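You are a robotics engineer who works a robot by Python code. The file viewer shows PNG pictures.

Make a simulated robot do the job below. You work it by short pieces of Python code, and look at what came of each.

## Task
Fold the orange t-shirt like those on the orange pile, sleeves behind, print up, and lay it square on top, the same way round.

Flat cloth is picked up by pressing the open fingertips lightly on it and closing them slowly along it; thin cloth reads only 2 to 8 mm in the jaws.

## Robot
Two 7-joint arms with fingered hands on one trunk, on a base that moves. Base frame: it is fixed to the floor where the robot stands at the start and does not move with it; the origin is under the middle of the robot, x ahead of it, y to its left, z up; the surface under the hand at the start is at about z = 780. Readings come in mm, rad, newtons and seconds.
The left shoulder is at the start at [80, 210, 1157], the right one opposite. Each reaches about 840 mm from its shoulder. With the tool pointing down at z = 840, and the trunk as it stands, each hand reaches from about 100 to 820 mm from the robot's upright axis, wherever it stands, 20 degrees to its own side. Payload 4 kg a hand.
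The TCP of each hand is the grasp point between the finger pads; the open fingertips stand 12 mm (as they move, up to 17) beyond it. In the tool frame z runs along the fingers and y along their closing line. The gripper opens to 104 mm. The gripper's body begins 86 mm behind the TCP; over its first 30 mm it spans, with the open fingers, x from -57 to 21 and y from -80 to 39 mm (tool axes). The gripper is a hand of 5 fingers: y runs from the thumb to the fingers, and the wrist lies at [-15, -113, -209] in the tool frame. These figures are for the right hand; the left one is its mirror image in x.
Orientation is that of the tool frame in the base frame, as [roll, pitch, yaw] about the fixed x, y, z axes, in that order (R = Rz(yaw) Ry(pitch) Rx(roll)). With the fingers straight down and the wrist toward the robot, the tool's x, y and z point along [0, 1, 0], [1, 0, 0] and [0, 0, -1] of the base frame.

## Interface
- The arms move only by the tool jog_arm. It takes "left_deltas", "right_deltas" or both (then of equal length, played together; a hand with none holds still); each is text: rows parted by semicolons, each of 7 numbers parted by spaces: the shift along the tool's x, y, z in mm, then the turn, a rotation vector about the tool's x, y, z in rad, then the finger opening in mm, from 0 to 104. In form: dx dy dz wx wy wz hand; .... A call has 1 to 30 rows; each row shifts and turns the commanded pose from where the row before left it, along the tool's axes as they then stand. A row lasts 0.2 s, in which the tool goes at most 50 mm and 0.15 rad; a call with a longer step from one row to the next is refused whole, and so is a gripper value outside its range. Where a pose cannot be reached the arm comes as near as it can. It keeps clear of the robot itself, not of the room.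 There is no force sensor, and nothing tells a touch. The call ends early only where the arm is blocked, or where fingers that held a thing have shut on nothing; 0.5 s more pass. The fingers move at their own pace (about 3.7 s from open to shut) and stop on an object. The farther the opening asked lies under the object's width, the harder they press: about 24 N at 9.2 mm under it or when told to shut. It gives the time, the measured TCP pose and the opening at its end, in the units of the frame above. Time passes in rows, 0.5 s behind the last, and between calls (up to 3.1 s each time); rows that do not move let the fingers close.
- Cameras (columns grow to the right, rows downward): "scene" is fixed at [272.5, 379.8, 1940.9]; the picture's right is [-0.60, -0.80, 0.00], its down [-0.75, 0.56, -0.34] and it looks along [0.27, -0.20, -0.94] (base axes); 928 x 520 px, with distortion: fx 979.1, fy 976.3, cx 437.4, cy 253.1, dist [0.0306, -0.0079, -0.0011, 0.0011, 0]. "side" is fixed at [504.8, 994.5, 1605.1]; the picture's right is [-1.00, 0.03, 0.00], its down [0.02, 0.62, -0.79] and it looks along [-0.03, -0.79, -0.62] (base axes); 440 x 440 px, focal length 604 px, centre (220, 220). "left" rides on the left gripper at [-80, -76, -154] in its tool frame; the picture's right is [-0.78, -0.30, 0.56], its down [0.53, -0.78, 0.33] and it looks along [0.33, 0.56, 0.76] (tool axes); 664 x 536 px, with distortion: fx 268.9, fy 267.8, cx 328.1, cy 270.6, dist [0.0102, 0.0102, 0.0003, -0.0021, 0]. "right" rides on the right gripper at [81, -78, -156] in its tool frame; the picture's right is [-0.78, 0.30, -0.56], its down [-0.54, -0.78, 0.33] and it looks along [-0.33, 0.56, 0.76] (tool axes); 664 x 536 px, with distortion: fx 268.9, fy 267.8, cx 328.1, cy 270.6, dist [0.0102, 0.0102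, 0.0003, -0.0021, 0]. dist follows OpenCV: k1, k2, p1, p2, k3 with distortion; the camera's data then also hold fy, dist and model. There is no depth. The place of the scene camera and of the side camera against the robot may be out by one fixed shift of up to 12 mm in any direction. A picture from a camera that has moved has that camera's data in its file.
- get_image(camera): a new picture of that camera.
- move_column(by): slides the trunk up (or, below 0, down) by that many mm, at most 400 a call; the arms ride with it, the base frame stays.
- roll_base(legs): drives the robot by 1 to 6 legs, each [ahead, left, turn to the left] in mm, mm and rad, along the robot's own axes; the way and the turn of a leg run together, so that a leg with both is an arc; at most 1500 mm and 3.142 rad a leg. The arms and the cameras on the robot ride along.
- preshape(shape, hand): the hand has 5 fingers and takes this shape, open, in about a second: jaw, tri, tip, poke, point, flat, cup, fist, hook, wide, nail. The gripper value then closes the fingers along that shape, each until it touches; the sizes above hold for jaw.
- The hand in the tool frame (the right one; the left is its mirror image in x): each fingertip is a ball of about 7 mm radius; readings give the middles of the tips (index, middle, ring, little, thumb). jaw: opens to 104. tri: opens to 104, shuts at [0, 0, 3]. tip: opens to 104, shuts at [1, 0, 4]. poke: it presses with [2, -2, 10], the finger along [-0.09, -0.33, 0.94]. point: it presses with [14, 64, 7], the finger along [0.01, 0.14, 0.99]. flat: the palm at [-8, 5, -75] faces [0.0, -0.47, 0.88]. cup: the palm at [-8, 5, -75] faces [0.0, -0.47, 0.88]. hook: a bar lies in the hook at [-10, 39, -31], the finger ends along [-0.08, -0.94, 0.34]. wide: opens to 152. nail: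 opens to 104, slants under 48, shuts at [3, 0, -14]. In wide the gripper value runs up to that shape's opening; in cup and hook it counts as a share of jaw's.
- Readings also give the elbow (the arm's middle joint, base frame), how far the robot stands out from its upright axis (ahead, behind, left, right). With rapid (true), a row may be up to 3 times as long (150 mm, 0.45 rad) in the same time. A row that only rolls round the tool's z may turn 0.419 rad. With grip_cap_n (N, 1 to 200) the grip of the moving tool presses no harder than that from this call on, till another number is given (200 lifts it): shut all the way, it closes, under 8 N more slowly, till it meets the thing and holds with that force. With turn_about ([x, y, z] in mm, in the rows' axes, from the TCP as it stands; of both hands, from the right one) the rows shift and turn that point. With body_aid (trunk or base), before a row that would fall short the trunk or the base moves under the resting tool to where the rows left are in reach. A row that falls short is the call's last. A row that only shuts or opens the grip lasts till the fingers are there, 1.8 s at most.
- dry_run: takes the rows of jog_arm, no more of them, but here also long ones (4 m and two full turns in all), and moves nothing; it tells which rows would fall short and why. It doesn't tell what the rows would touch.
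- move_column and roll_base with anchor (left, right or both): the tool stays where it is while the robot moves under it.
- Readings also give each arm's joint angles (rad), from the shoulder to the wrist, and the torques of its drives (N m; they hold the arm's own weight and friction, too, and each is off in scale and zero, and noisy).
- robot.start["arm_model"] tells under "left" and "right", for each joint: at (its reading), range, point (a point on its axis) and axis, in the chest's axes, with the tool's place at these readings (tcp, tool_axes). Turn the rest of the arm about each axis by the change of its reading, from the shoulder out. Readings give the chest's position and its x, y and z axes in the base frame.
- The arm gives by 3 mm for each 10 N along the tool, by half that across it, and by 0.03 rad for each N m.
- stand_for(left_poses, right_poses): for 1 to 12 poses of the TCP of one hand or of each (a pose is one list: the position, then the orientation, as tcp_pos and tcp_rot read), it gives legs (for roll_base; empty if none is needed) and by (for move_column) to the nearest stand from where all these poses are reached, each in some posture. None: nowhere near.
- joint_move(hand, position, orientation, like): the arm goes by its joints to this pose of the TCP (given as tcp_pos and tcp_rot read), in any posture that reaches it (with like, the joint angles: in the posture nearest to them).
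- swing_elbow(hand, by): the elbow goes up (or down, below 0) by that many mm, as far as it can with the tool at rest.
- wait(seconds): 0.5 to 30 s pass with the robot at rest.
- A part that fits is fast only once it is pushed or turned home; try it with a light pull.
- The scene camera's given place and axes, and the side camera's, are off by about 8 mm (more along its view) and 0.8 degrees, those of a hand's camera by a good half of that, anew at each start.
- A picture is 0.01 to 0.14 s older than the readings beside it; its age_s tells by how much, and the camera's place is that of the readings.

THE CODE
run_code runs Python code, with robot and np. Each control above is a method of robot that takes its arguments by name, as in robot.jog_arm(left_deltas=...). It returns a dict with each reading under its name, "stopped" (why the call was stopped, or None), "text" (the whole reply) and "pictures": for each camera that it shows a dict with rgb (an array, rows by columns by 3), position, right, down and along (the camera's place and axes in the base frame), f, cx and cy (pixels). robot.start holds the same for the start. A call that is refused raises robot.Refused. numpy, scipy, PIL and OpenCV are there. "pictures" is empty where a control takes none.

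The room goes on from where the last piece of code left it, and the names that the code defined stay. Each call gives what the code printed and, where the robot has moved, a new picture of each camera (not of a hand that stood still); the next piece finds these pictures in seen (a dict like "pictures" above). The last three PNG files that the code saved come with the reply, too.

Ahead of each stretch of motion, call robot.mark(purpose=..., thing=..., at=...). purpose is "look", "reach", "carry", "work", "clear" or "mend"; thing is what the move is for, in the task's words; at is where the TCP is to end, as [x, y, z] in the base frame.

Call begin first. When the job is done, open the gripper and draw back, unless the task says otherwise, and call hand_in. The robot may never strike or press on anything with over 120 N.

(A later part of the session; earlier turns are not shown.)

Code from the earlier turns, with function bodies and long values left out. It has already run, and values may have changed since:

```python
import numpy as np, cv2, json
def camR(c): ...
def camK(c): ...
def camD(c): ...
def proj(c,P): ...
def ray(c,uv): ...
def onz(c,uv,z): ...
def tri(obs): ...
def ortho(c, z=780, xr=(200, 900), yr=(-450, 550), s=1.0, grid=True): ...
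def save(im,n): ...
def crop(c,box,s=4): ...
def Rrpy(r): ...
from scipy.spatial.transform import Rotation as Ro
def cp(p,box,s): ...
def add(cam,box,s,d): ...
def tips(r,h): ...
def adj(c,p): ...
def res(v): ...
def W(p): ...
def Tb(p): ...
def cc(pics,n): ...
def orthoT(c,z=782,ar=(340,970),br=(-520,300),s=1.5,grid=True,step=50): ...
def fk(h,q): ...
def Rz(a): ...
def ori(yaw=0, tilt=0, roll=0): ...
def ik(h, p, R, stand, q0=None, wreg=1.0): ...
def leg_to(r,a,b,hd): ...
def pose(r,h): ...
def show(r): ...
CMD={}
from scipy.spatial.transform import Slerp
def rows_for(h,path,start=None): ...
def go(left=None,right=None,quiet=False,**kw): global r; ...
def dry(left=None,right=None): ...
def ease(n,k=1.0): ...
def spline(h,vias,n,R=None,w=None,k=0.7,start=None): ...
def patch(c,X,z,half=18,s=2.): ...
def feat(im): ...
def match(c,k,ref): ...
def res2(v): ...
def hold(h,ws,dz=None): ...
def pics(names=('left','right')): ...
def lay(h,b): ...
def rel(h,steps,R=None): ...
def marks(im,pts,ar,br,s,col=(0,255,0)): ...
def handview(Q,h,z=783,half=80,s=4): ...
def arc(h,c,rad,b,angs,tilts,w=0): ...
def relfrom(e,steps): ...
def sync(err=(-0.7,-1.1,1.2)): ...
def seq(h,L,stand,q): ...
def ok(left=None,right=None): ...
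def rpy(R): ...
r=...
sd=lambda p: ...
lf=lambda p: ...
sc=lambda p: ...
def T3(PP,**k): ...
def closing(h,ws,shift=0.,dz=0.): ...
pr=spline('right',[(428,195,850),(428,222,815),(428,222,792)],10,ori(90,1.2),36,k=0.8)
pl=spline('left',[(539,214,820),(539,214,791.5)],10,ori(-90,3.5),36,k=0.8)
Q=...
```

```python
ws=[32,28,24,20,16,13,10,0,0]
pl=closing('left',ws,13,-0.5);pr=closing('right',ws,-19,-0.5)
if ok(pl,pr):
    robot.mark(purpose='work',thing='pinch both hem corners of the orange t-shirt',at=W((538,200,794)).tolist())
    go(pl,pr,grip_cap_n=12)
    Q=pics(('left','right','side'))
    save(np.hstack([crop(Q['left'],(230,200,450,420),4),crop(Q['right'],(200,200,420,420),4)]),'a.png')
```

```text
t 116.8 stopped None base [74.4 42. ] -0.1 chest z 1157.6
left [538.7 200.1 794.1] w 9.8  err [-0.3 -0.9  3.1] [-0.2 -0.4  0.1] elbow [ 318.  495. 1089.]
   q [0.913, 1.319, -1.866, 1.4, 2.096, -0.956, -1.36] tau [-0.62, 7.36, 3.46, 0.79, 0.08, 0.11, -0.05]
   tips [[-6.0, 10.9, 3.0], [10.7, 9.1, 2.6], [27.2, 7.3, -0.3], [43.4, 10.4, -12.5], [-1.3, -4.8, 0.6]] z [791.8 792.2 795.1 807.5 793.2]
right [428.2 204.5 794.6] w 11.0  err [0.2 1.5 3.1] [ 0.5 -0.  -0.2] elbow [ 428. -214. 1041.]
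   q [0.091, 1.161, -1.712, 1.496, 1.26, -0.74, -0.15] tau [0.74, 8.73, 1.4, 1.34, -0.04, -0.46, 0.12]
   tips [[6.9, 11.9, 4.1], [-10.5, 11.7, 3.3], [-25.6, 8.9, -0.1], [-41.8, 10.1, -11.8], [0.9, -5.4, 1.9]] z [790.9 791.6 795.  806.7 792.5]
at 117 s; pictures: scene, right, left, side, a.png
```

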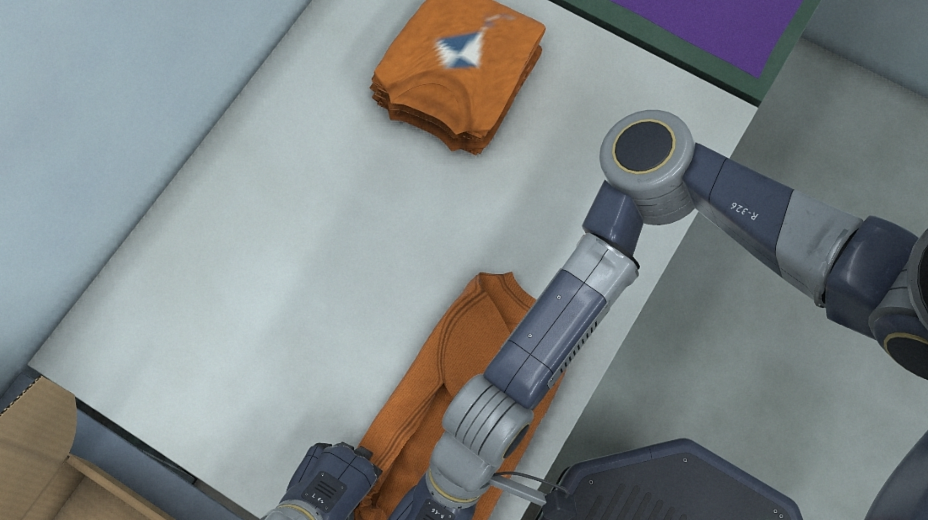

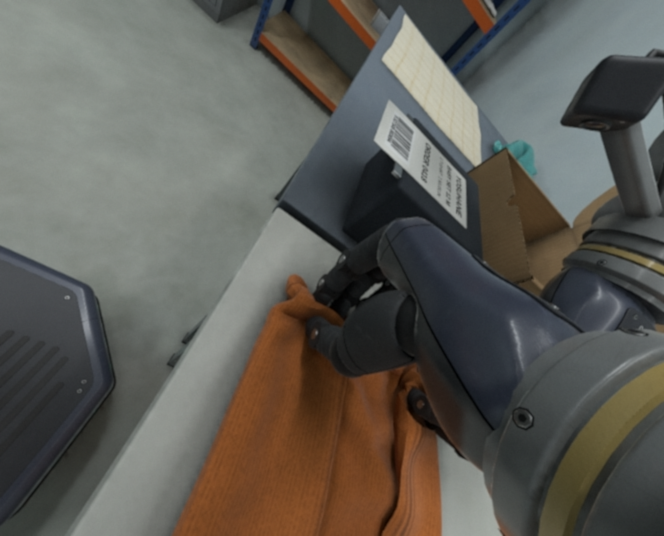

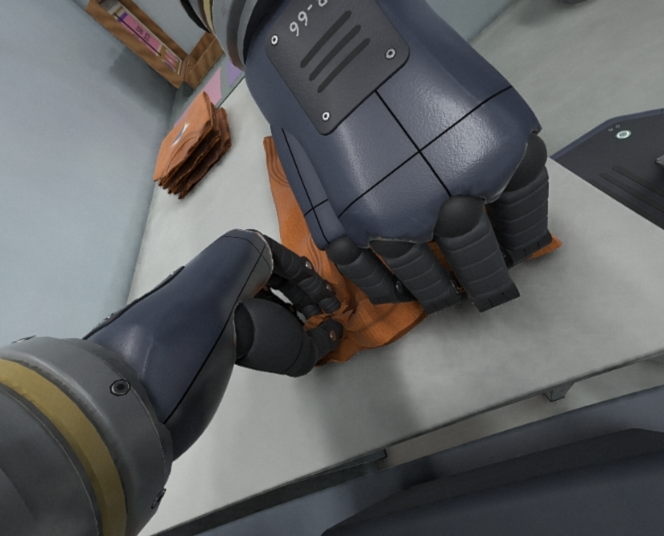

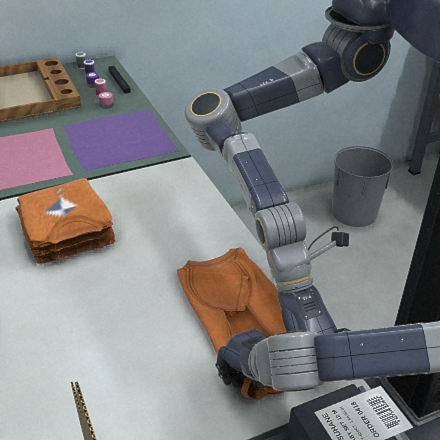

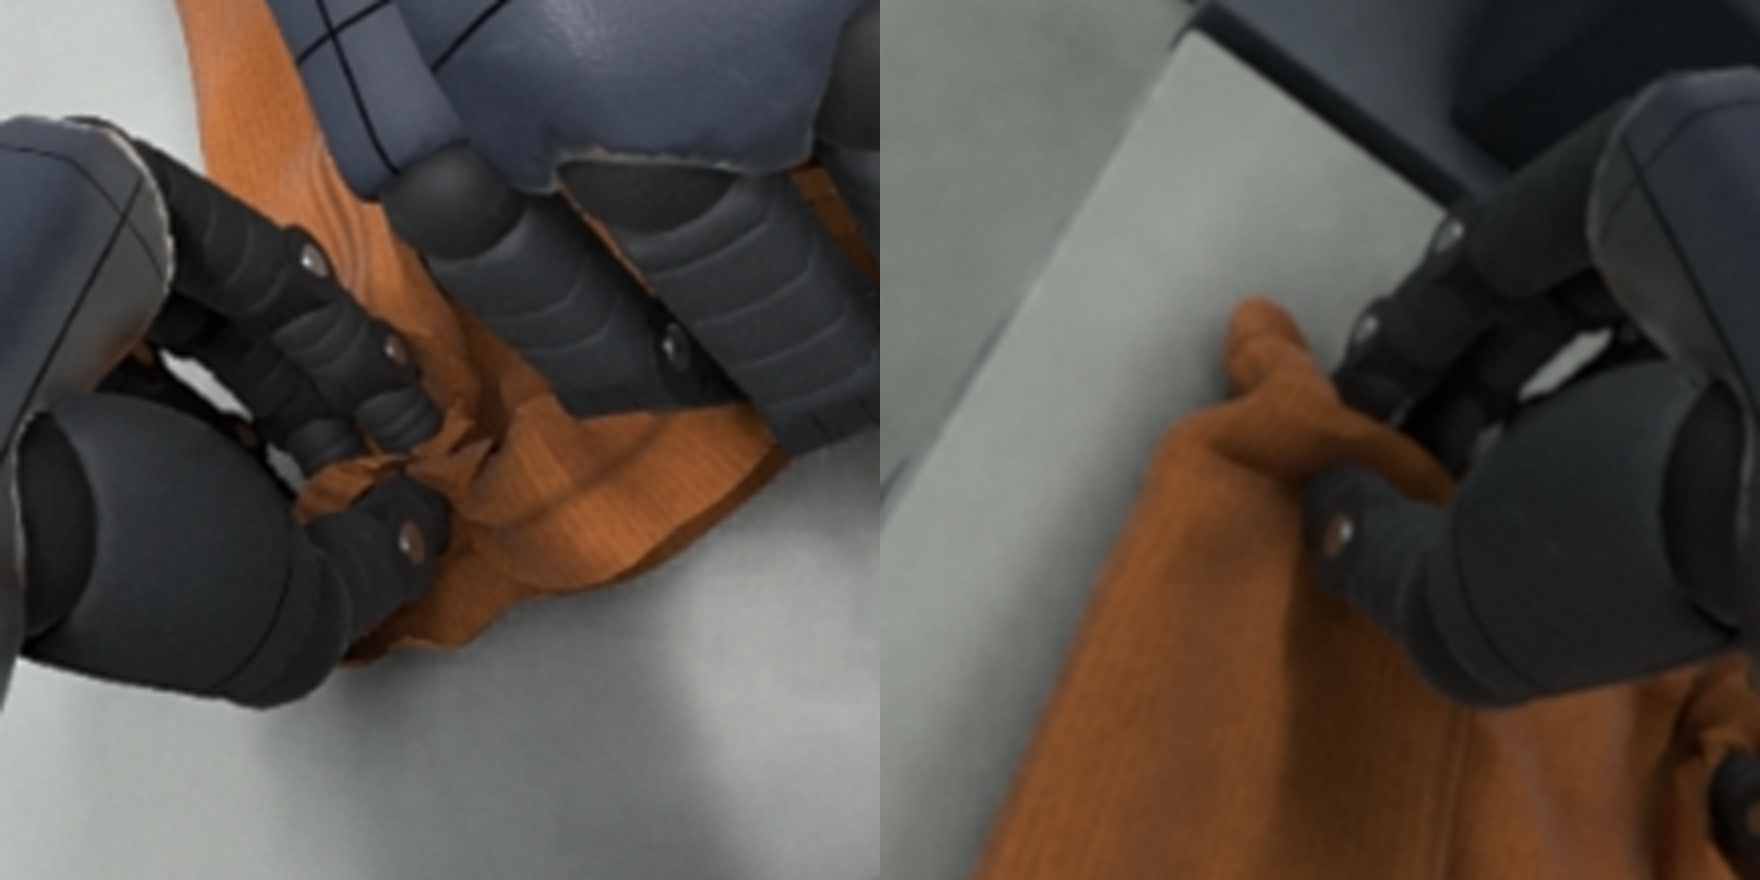

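```python
P23=dict(seen)
save(np.vstack([orthoT(cc(P23,n),z=784,ar=(370,600),br=(-180,220),s=2.6,step=20) for n in('side','scene')]),'a.png')
```

```text
at 117 s; pictures: a.png
```

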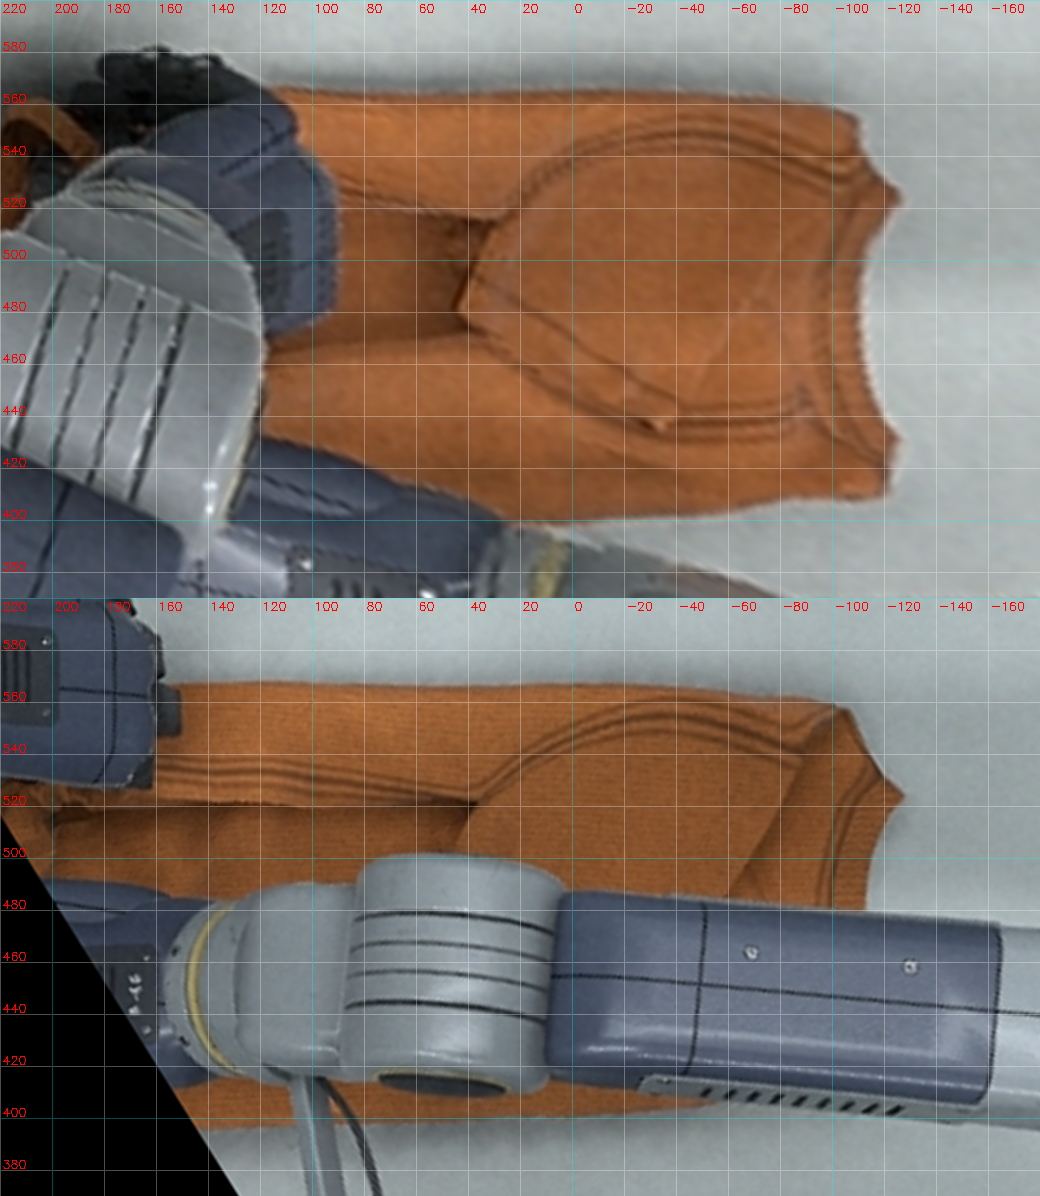

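```python
show(r)
print(CMD)
```

```text
t 116.8 stopped None base [74.4 42. ] -0.1 chest z 1157.6
left [538.7 200.1 794.1] w 9.8  err [-0.3 -0.9  3.1] [-0.2 -0.4  0.1] elbow [ 318.  495. 1089.]
   q [0.913, 1.319, -1.866, 1.4, 2.096, -0.956, -1.36] tau [-0.62, 7.36, 3.46, 0.79, 0.08, 0.11, -0.05]
   tips [[-6.0, 10.9, 3.0], [10.7, 9.1, 2.6], [27.2, 7.3, -0.3], [43.4, 10.4, -12.5], [-1.3, -4.8, 0.6]] z [791.8 792.2 795.1 807.5 793.2]
right [428.2 204.5 794.6] w 11.0  err [0.2 1.5 3.1] [ 0.5 -0.  -0.2] elbow [ 428. -214. 1041.]
   q [0.091, 1.161, -1.712, 1.496, 1.26, -0.74, -0.15] tau [0.74, 8.73, 1.4, 1.34, -0.04, -0.46, 0.12]
   tips [[6.9, 11.9, 4.1], [-10.5, 11.7, 3.3], [-25.6, 8.9, -0.1], [-41.8, 10.1, -11.8], [0.9, -5.4, 1.9]] z [790.9 791.6 795.  806.7 792.5]
{'left': (array([539., 201., 791.]), array([[ 1.   ,  0.   ,  0.   ],
       [ 0.   , -0.998, -0.061],
       [ 0.   ,  0.061, -0.998]]), 0.0), 'right': (array([428. , 203. , 791.5]), array([[-1.   ,  0.   ,  0.   ],
       [ 0.   ,  1.   ,  0.021],
       [-0.   ,  0.021, -1.   ]]), 0.0)}
at 117 s; pictures: none, as the robot has not moved
```

```python
Q=pics(('scene','side','left','right'))
save(orthoT(cc(Q,'scene'),785,(340,900),(-480,320),1.5),'a.png')
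save(np.hstack([Q['left']['rgb'],Q['right']['rgb']]),'b.png')
save(cv2.resize(Q['side']['rgb'],None,fx=2,fy=2,interpolation=cv2.INTER_CUBIC),'c.png')
```

```text
at 117 s; pictures: a.png, b.png, c.png
```

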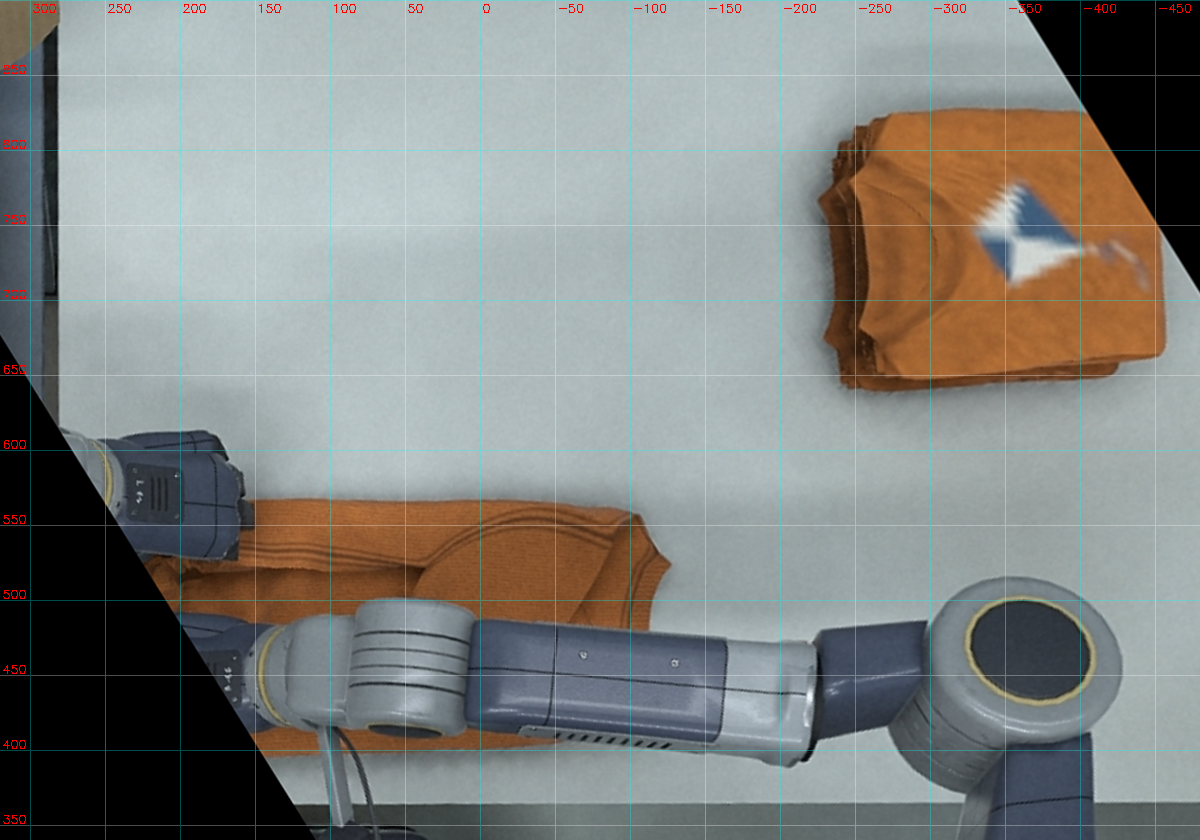

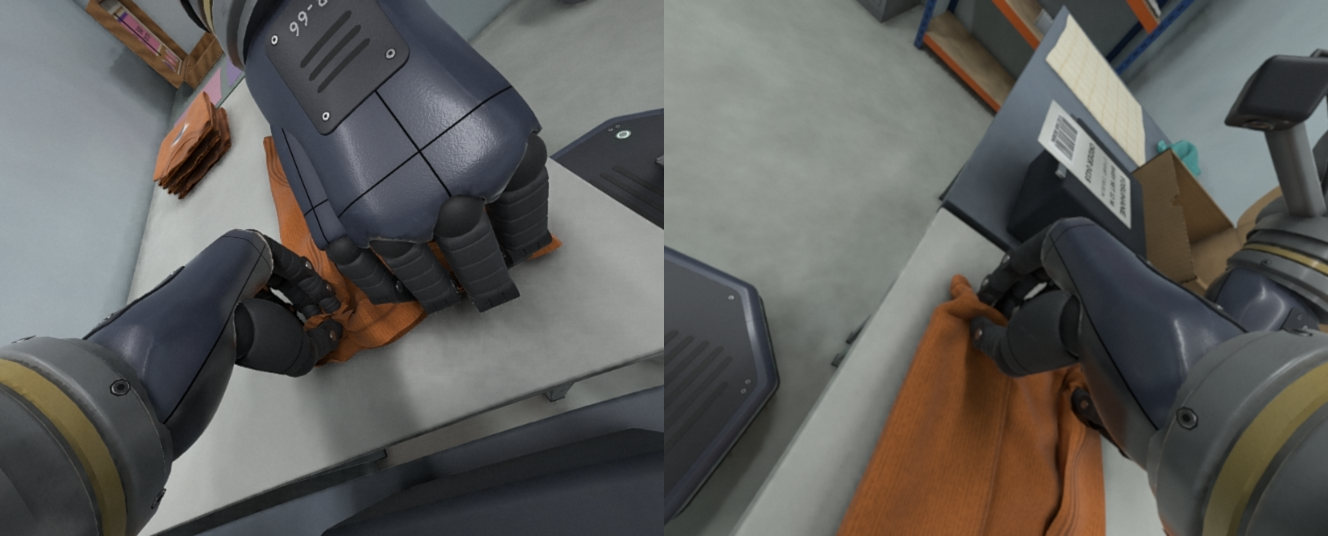

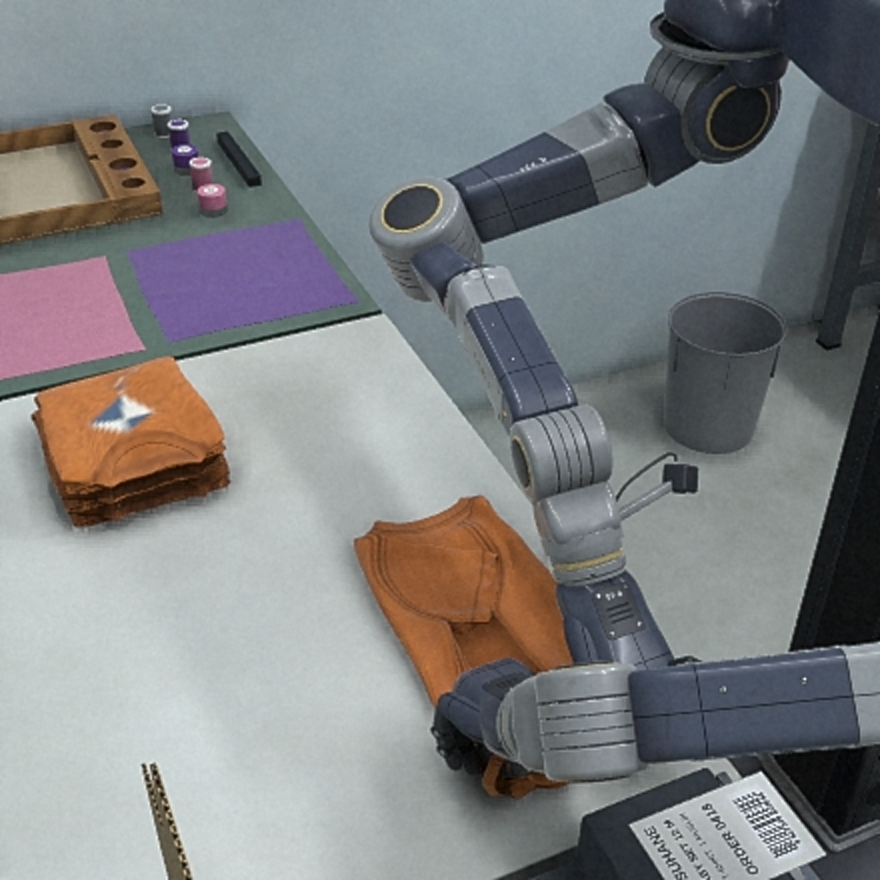

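```python
robot.mark(purpose='work',thing='orange t-shirt (fold hem up to collar)',at=W((538,-40,835)).tolist())
prof=[(1,12),(9,32),(32,62),(60,90),(92,110),(130,116),(168,104),(205,76),(236,46)]
def foldpath(h,n,da,sc,Rend):
    p0=CMD[h][0]
    vias=[(p0[0]+da*d/236,p0[1]-d*sc,791+z*sc) for d,z in prof]
    P=spline(h,vias,n,R=Rend,k=0.6)
    # tilt mostly in the second half
    sl=Slerp([0,1],Ro.from_matrix([CMD[h][1],Rend]))
    u=np.clip((np.arange(1,n+1)/n-0.25)/0.75,0,1);u=u*u*(3-2*u)
    return [(p[0],sl(x).as_matrix(),0.) for p,x in zip(P,u)]
L=foldpath('left',22,-1,1.0,ori(-90,-22));Rr=foldpath('right',22,-2,1.02,ori(90,22))
print(L[-1][0],Rr[-1][0])
if ok(L,Rr): go(L,Rr)
Q=pics(('scene','side','left','right'))
save(orthoT(cc(Q,'scene'),785,(340,700),(-250,250),2.4),'a.png')
save(np.hstack([Q['left']['rgb'],Q['right']['rgb']]),'b.png')
save(crop(Q['side'],(130,180,350,400),4),'c.png')
```

```text
[538. -35. 837.] [426.   -37.72 837.92]
t 122.3 stopped None base [74.4 42. ] -0.1 chest z 1157.1
left [536.5 -35.9 838.2] w 7.9  err [-1.5 -0.9  1.2] [ 0.1 -0.2  0. ] elbow [ 454.  254. 1188.]
   q [-0.051, 1.646, -2.005, 1.171, 1.943, -0.967, -0.469] tau [-0.16, 10.71, 5.9, -0.95, 0.28, 0.23, -0.03]
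   tips [[-6.3, 10.4, 2.8], [11.5, 7.7, 2.1], [28.2, 6.4, -0.5], [43.2, 8.2, -11.5], [0.8, -5.1, 0.0]] z [831.7 833.4 836.3 845.9 840.1]
right [425.8 -38.5 838.2] w 10.3  err [-0.2 -0.7  0.3] [-0.1  0.1  0.3] elbow [ 206. -411.  987.]
   q [1.281, 0.951, -1.796, 1.833, 1.859, -1.028, -1.237] tau [0.39, 6.34, 2.7, 4.22, 0.96, 0.21, 0.24]
   tips [[7.1, 11.3, 3.3], [-10.3, 11.2, 2.4], [-27.0, 6.8, -0.3], [-42.3, 9.7, -12.4], [0.9, -5.4, 1.9]] z [839.4 840.1 841.  853.2 834.4]
at 123 s; pictures: scene, right, left, side, a.png, b.png, c.png
```

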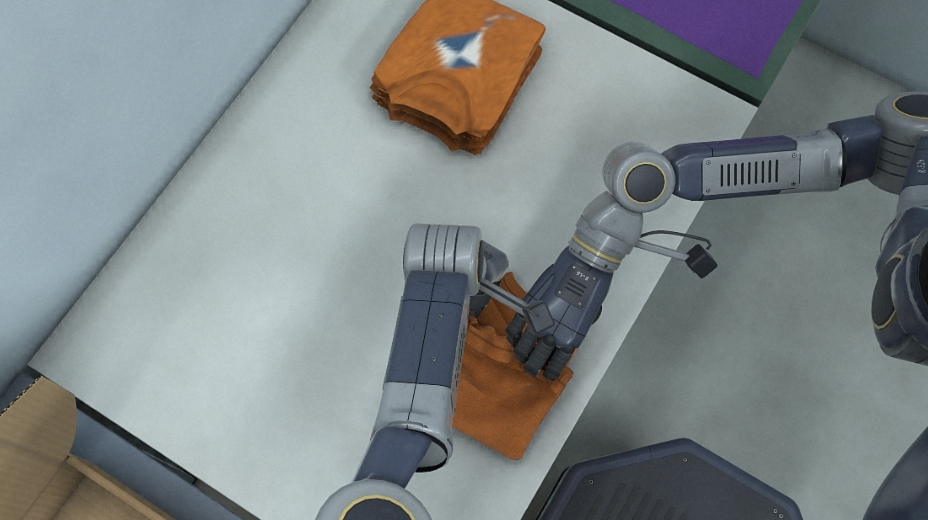

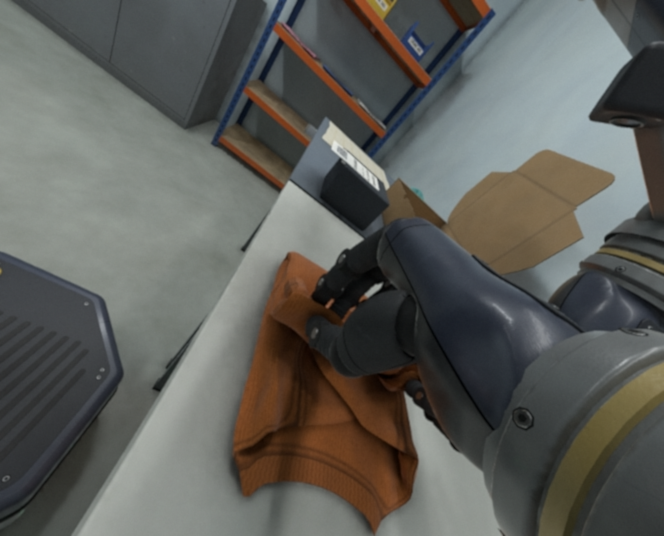

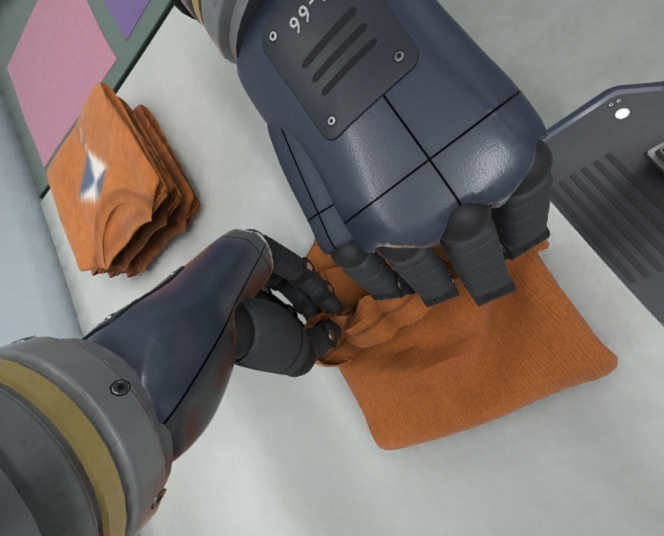

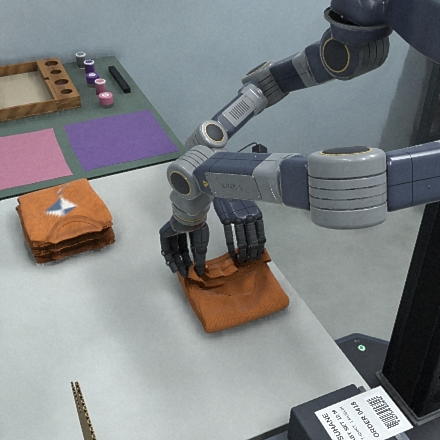

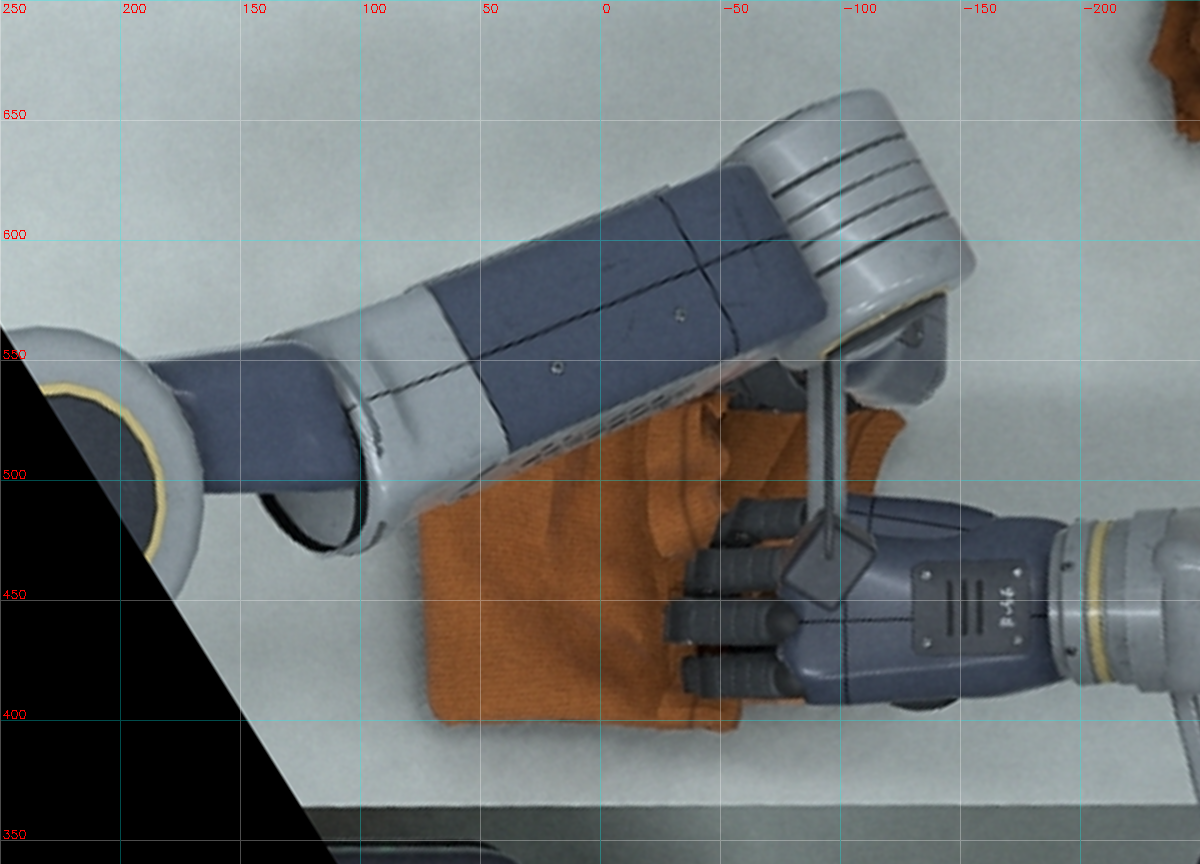

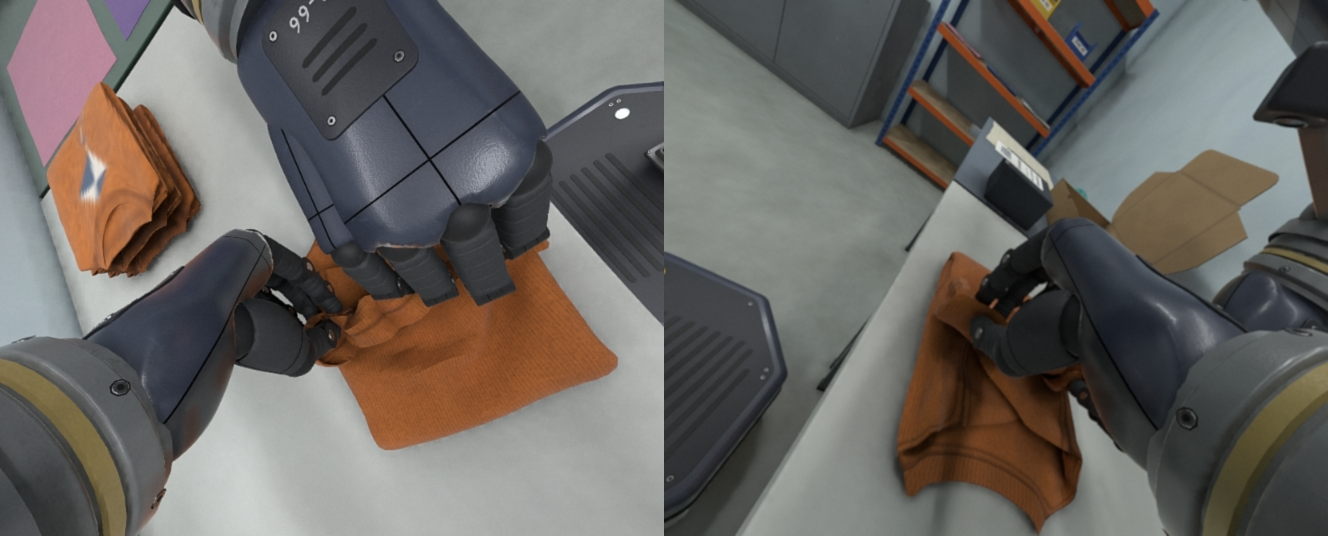

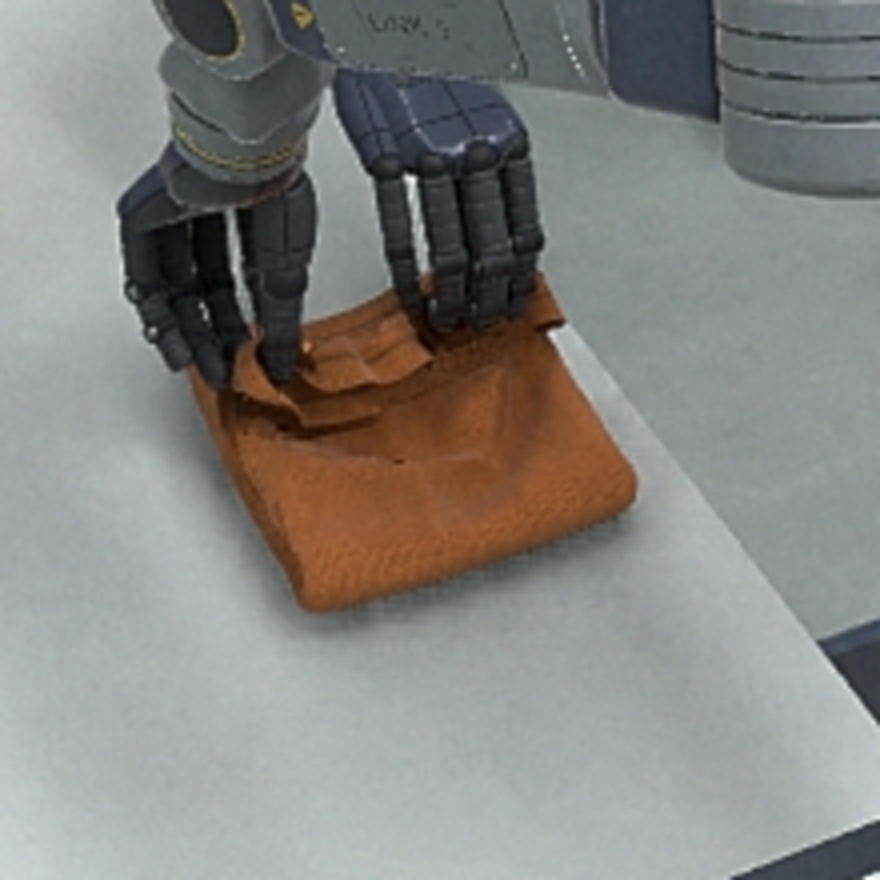

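```python
save(orthoT(cc(Q,'left'),797,(360,620),(-160,120),3.5,step=20),'a.png')
save(orthoT(cc(Q,'right'),785,(360,620),(-160,120),3.5,step=20),'b.png')
save(orthoT(cc(Q,'side'),797,(360,620),(-160,120),3.5,step=20),'c.png')
T3(Q,nearfold=[('left',(616,367)),('scene',(515,459)),('side',(288,303))],farfold=[('left',(385,448)),('side',(207,332))])
```

```text
nearfold [403.  71. 797.] [1.5, 0.5, 1.1]
farfold [566.  74. 794.] [0.2, 0.2]
at 123 s; pictures: a.png, b.png, c.png
```

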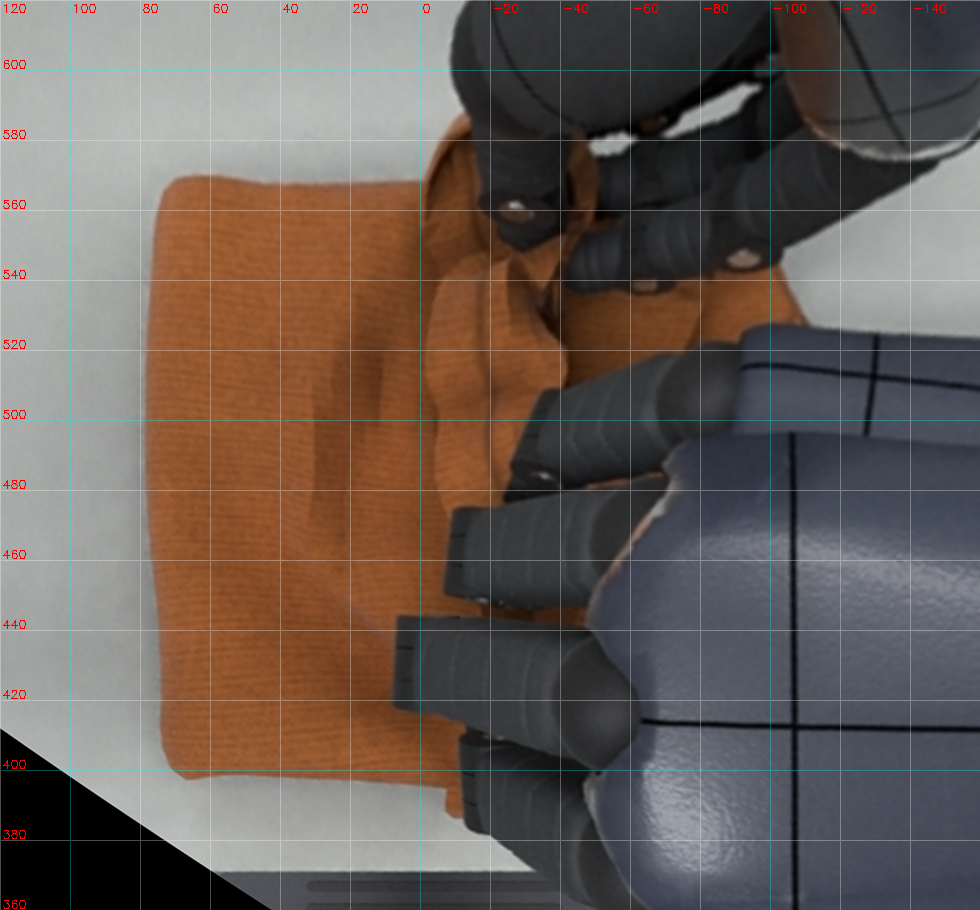

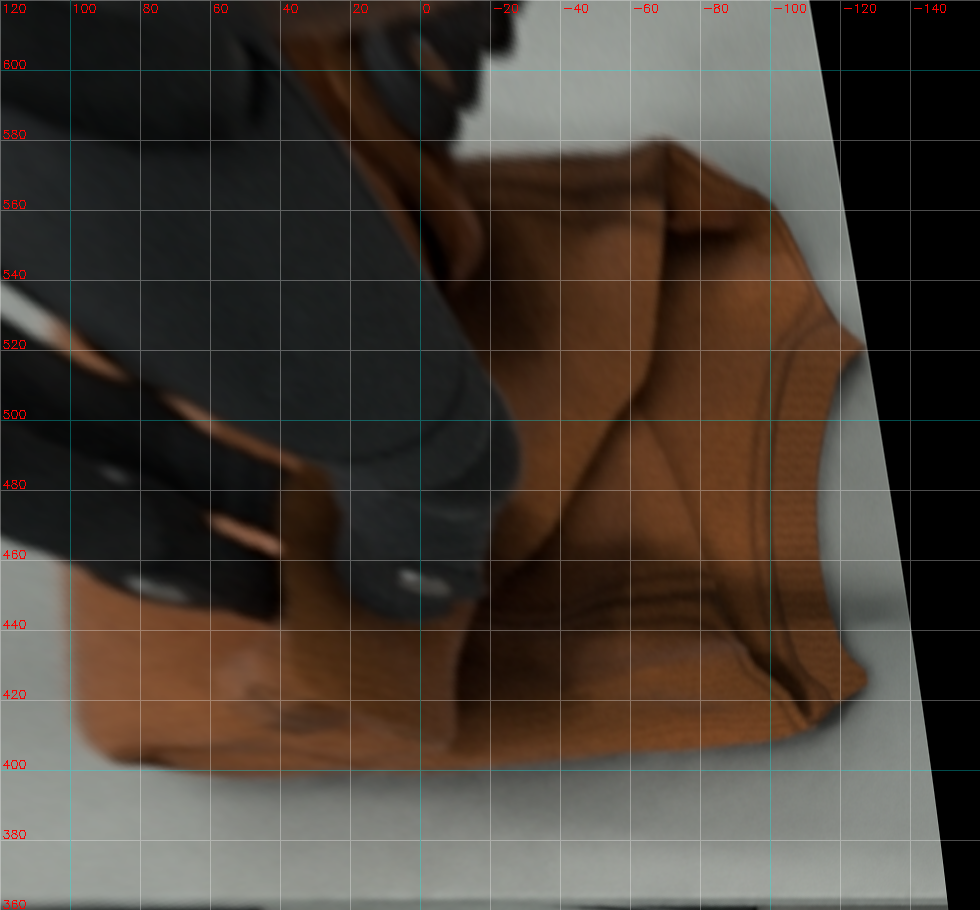

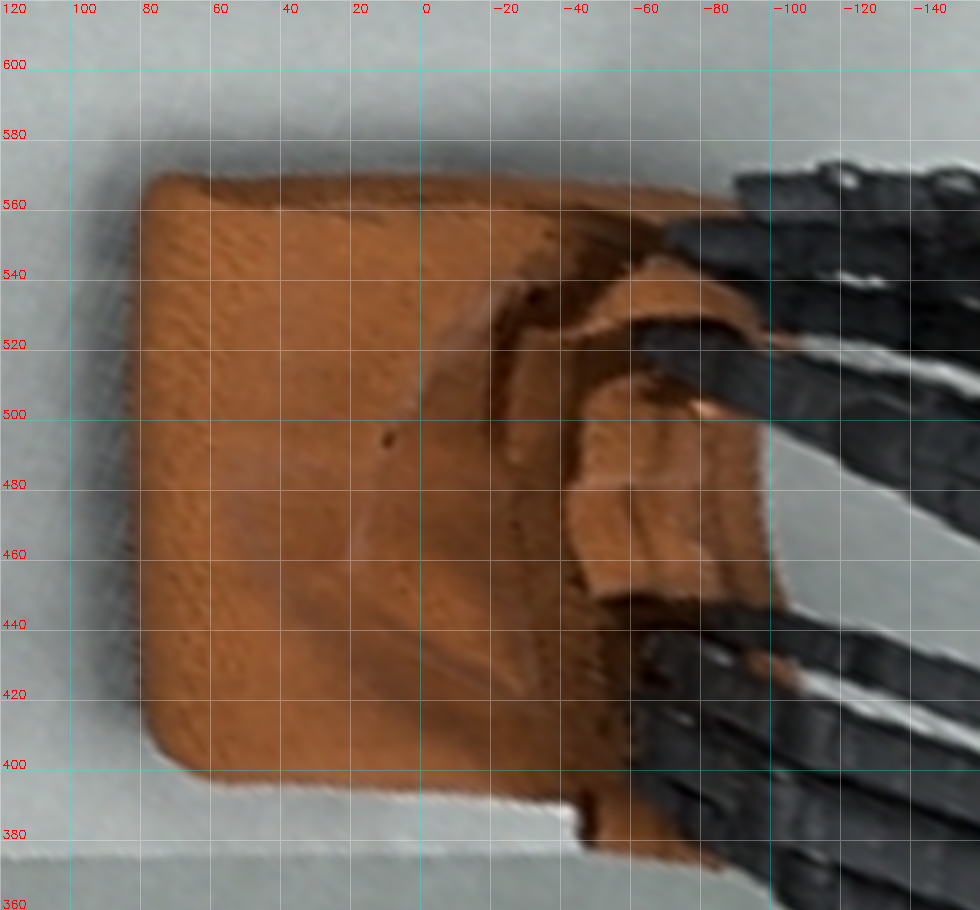

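```python
robot.mark(purpose='work',thing='orange t-shirt (lay hem down)',at=W((539,-55,813)).tolist())
L=spline('left',[(539,-46,826),(539.5,-54,812)],5,R=ori(-90,-25),k=0.5)
Rr=spline('right',[(427.5,-48,825),(428.5,-56,811)],5,R=ori(90,25),k=0.5)
rel=[(0,0,0,14),(0,0,1,19),(0,0,3,24),(0,0,5,29),(0,0,8,34),(0,1,14,38),(0,4,23,40),(0,9,31,40),(0,14,35,40)]
L+=relfrom(L[-1],rel);Rr+=relfrom(Rr[-1],rel)
if ok(L,Rr): go(L,Rr)
Q=pics(('scene','side','left','right'))
save(orthoT(cc(Q,'left'),800,(360,620),(-160,120),3.5,step=20),'a.png')
save(orthoT(cc(Q,'right'),795,(360,620),(-160,120),3.5,step=20),'b.png')
save(crop(Q['side'],(150,210,310,350),6),'c.png')
```

```text
t 126.5 stopped None base [74.4 42. ] -0.1 chest z 1157.1
left [537.3 -41.2 847.5] w 37.7  err [-2.2 -1.2  0.5] [ 0.1 -0.1 -0.1] elbow [ 454.  239. 1192.]
   q [-0.103, 1.66, -2.0, 1.121, 1.944, -1.038, -0.456] tau [-0.54, 11.0, 5.52, -1.25, 0.2, 0.23, 0.04]
   tips [[-6.7, 26.4, 4.4], [11.0, 27.2, 4.6], [27.5, 27.9, 0.7], [43.4, 28.8, -12.1], [-0.5, -28.2, 2.3]] z [832.3 831.8 835.1 846.3 857.4]
right [428.5 -42.3 845.7] w 39.4  err [ 0.  -0.3 -0.3] [0.1 0.2 0.1] elbow [ 198. -409.  981.]
   q [1.309, 0.93, -1.775, 1.808, 1.92, -1.065, -1.295] tau [0.83, 5.46, 2.51, 4.22, 1.01, 0.21, 0.19]
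   tips [[5.0, 27.5, 3.7], [-11.1, 27.2, 4.3], [-28.6, 26.8, -0.4], [-42.8, 30.3, -11.2], [0.6, -27.7, 3.0]] z [854.  853.3 857.3 868.6 831.2]
at 126 s; pictures: scene, right, left, side, a.png, b.png, c.png
```

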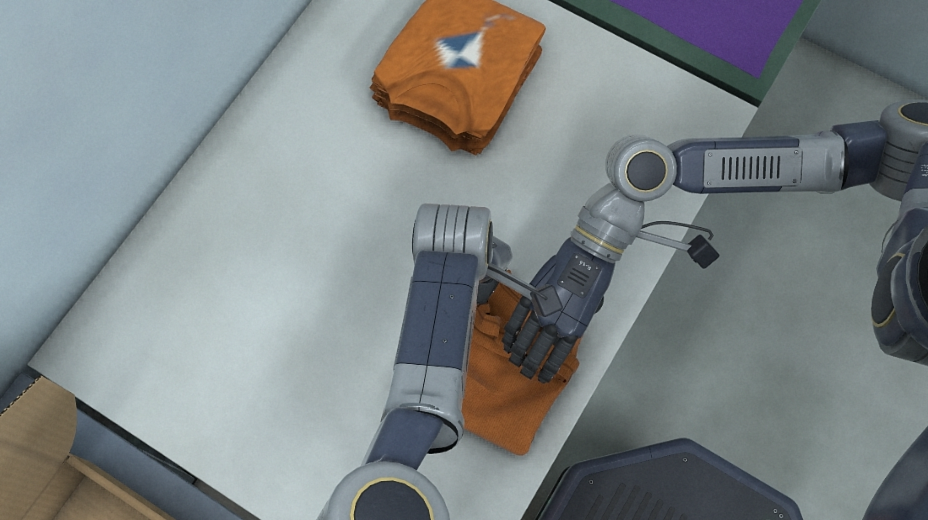

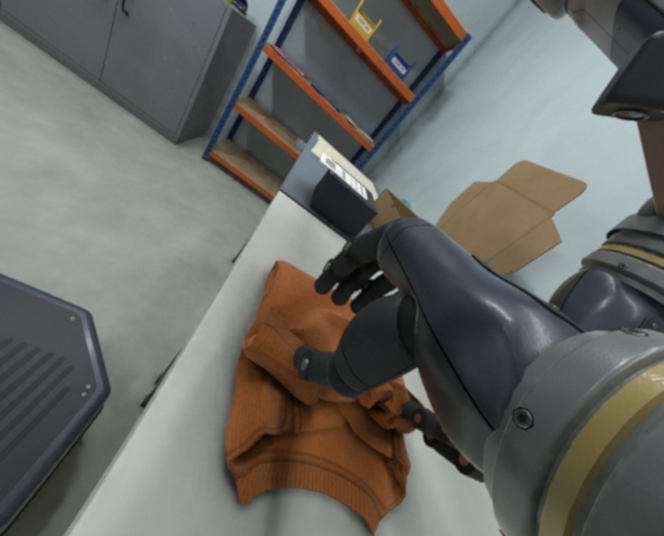

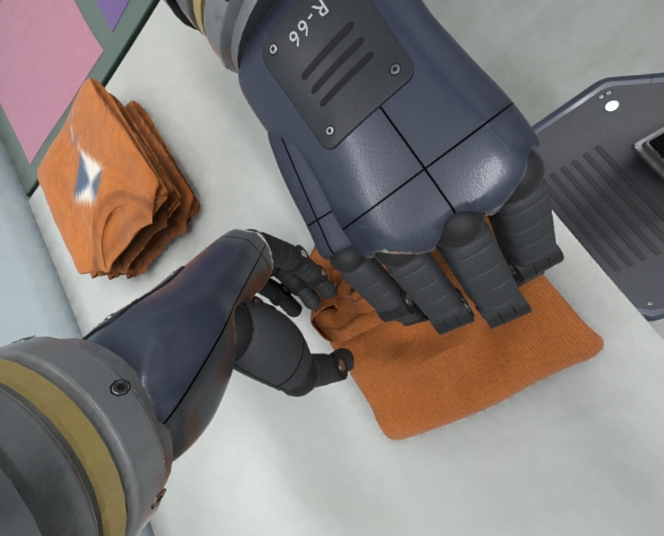

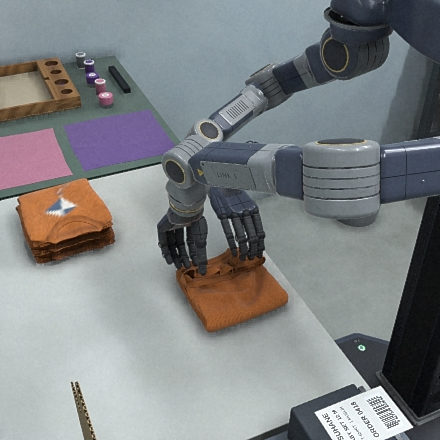

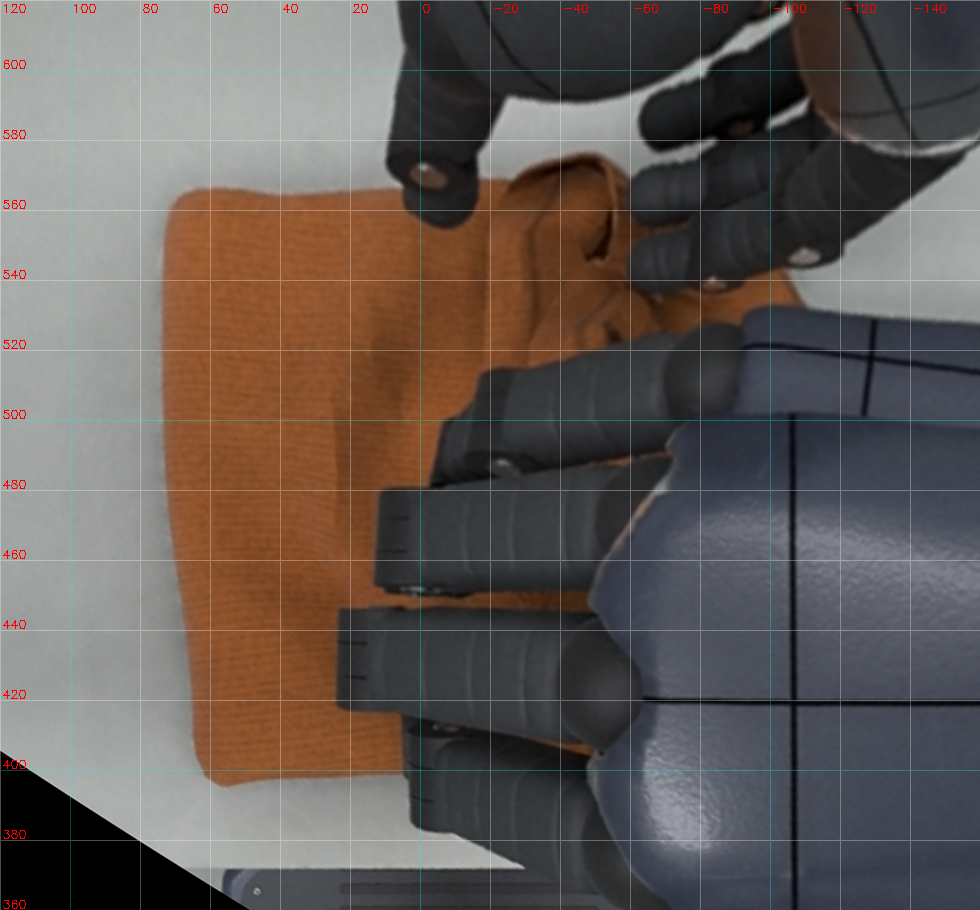

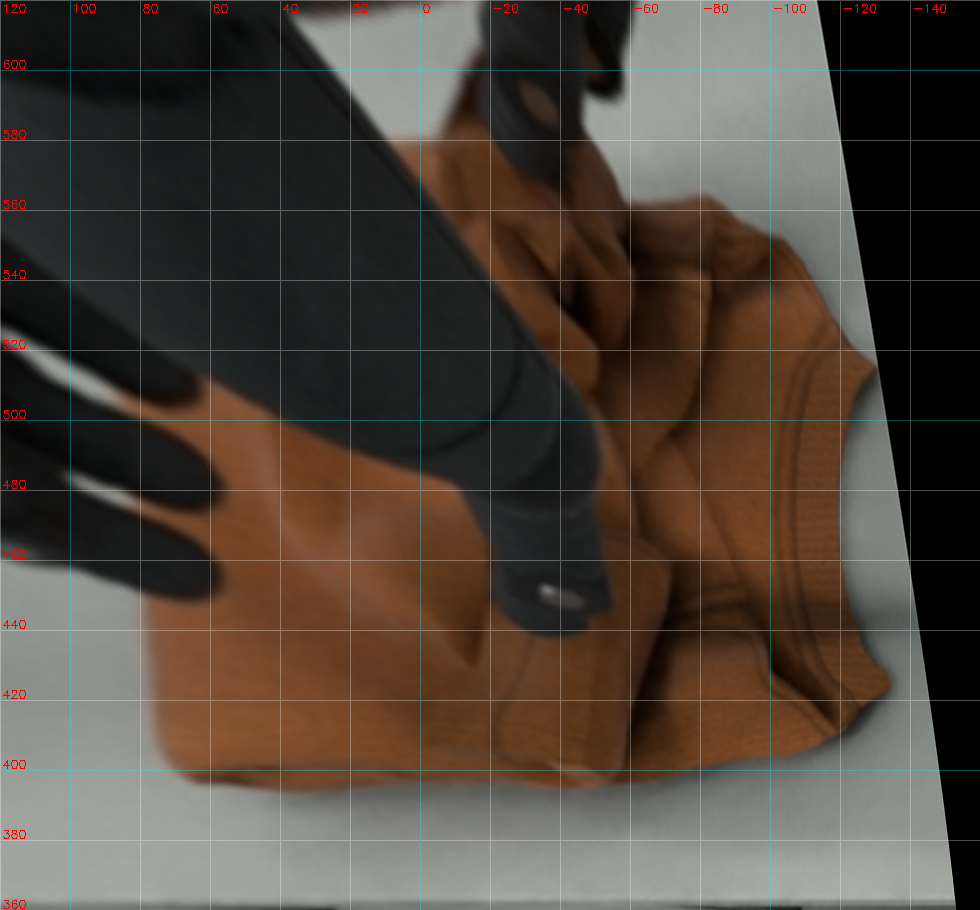

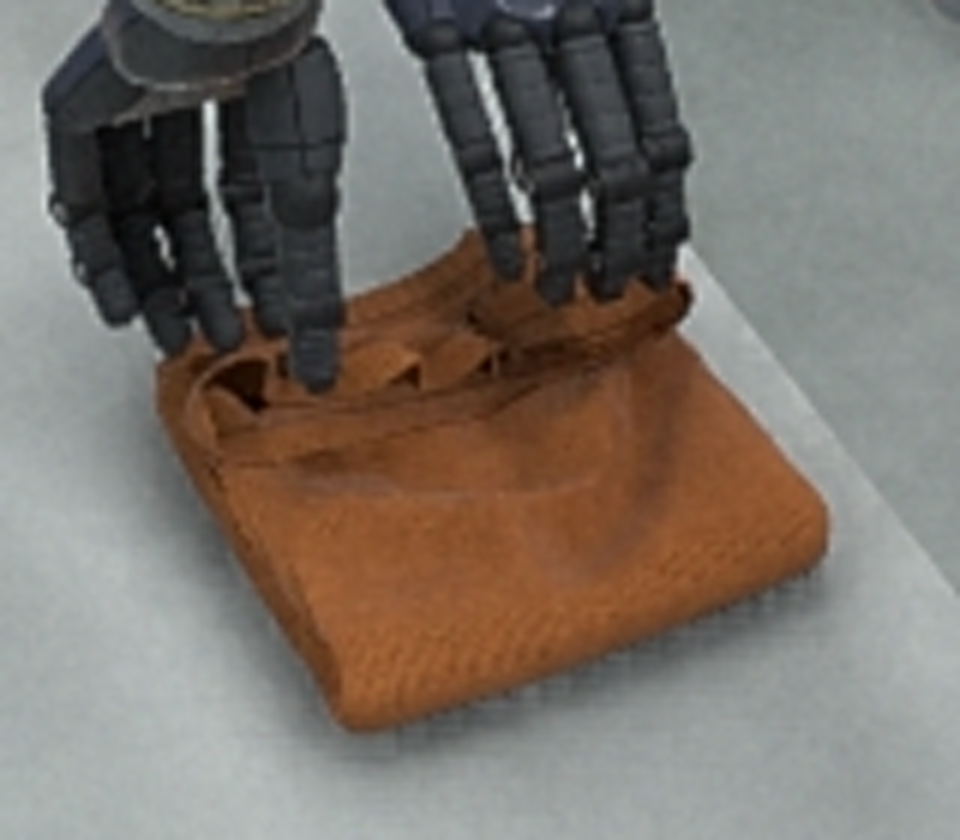

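```python
save(crop(Q['left'],(280,240,440,380),7),'a.png')
save(crop(Q['right'],(210,260,450,500),4),'b.png')
save(crop(Q['scene'],(450,260,610,460),5),'c.png')
```

```text
at 126 s; pictures: a.png, b.png, c.png
```

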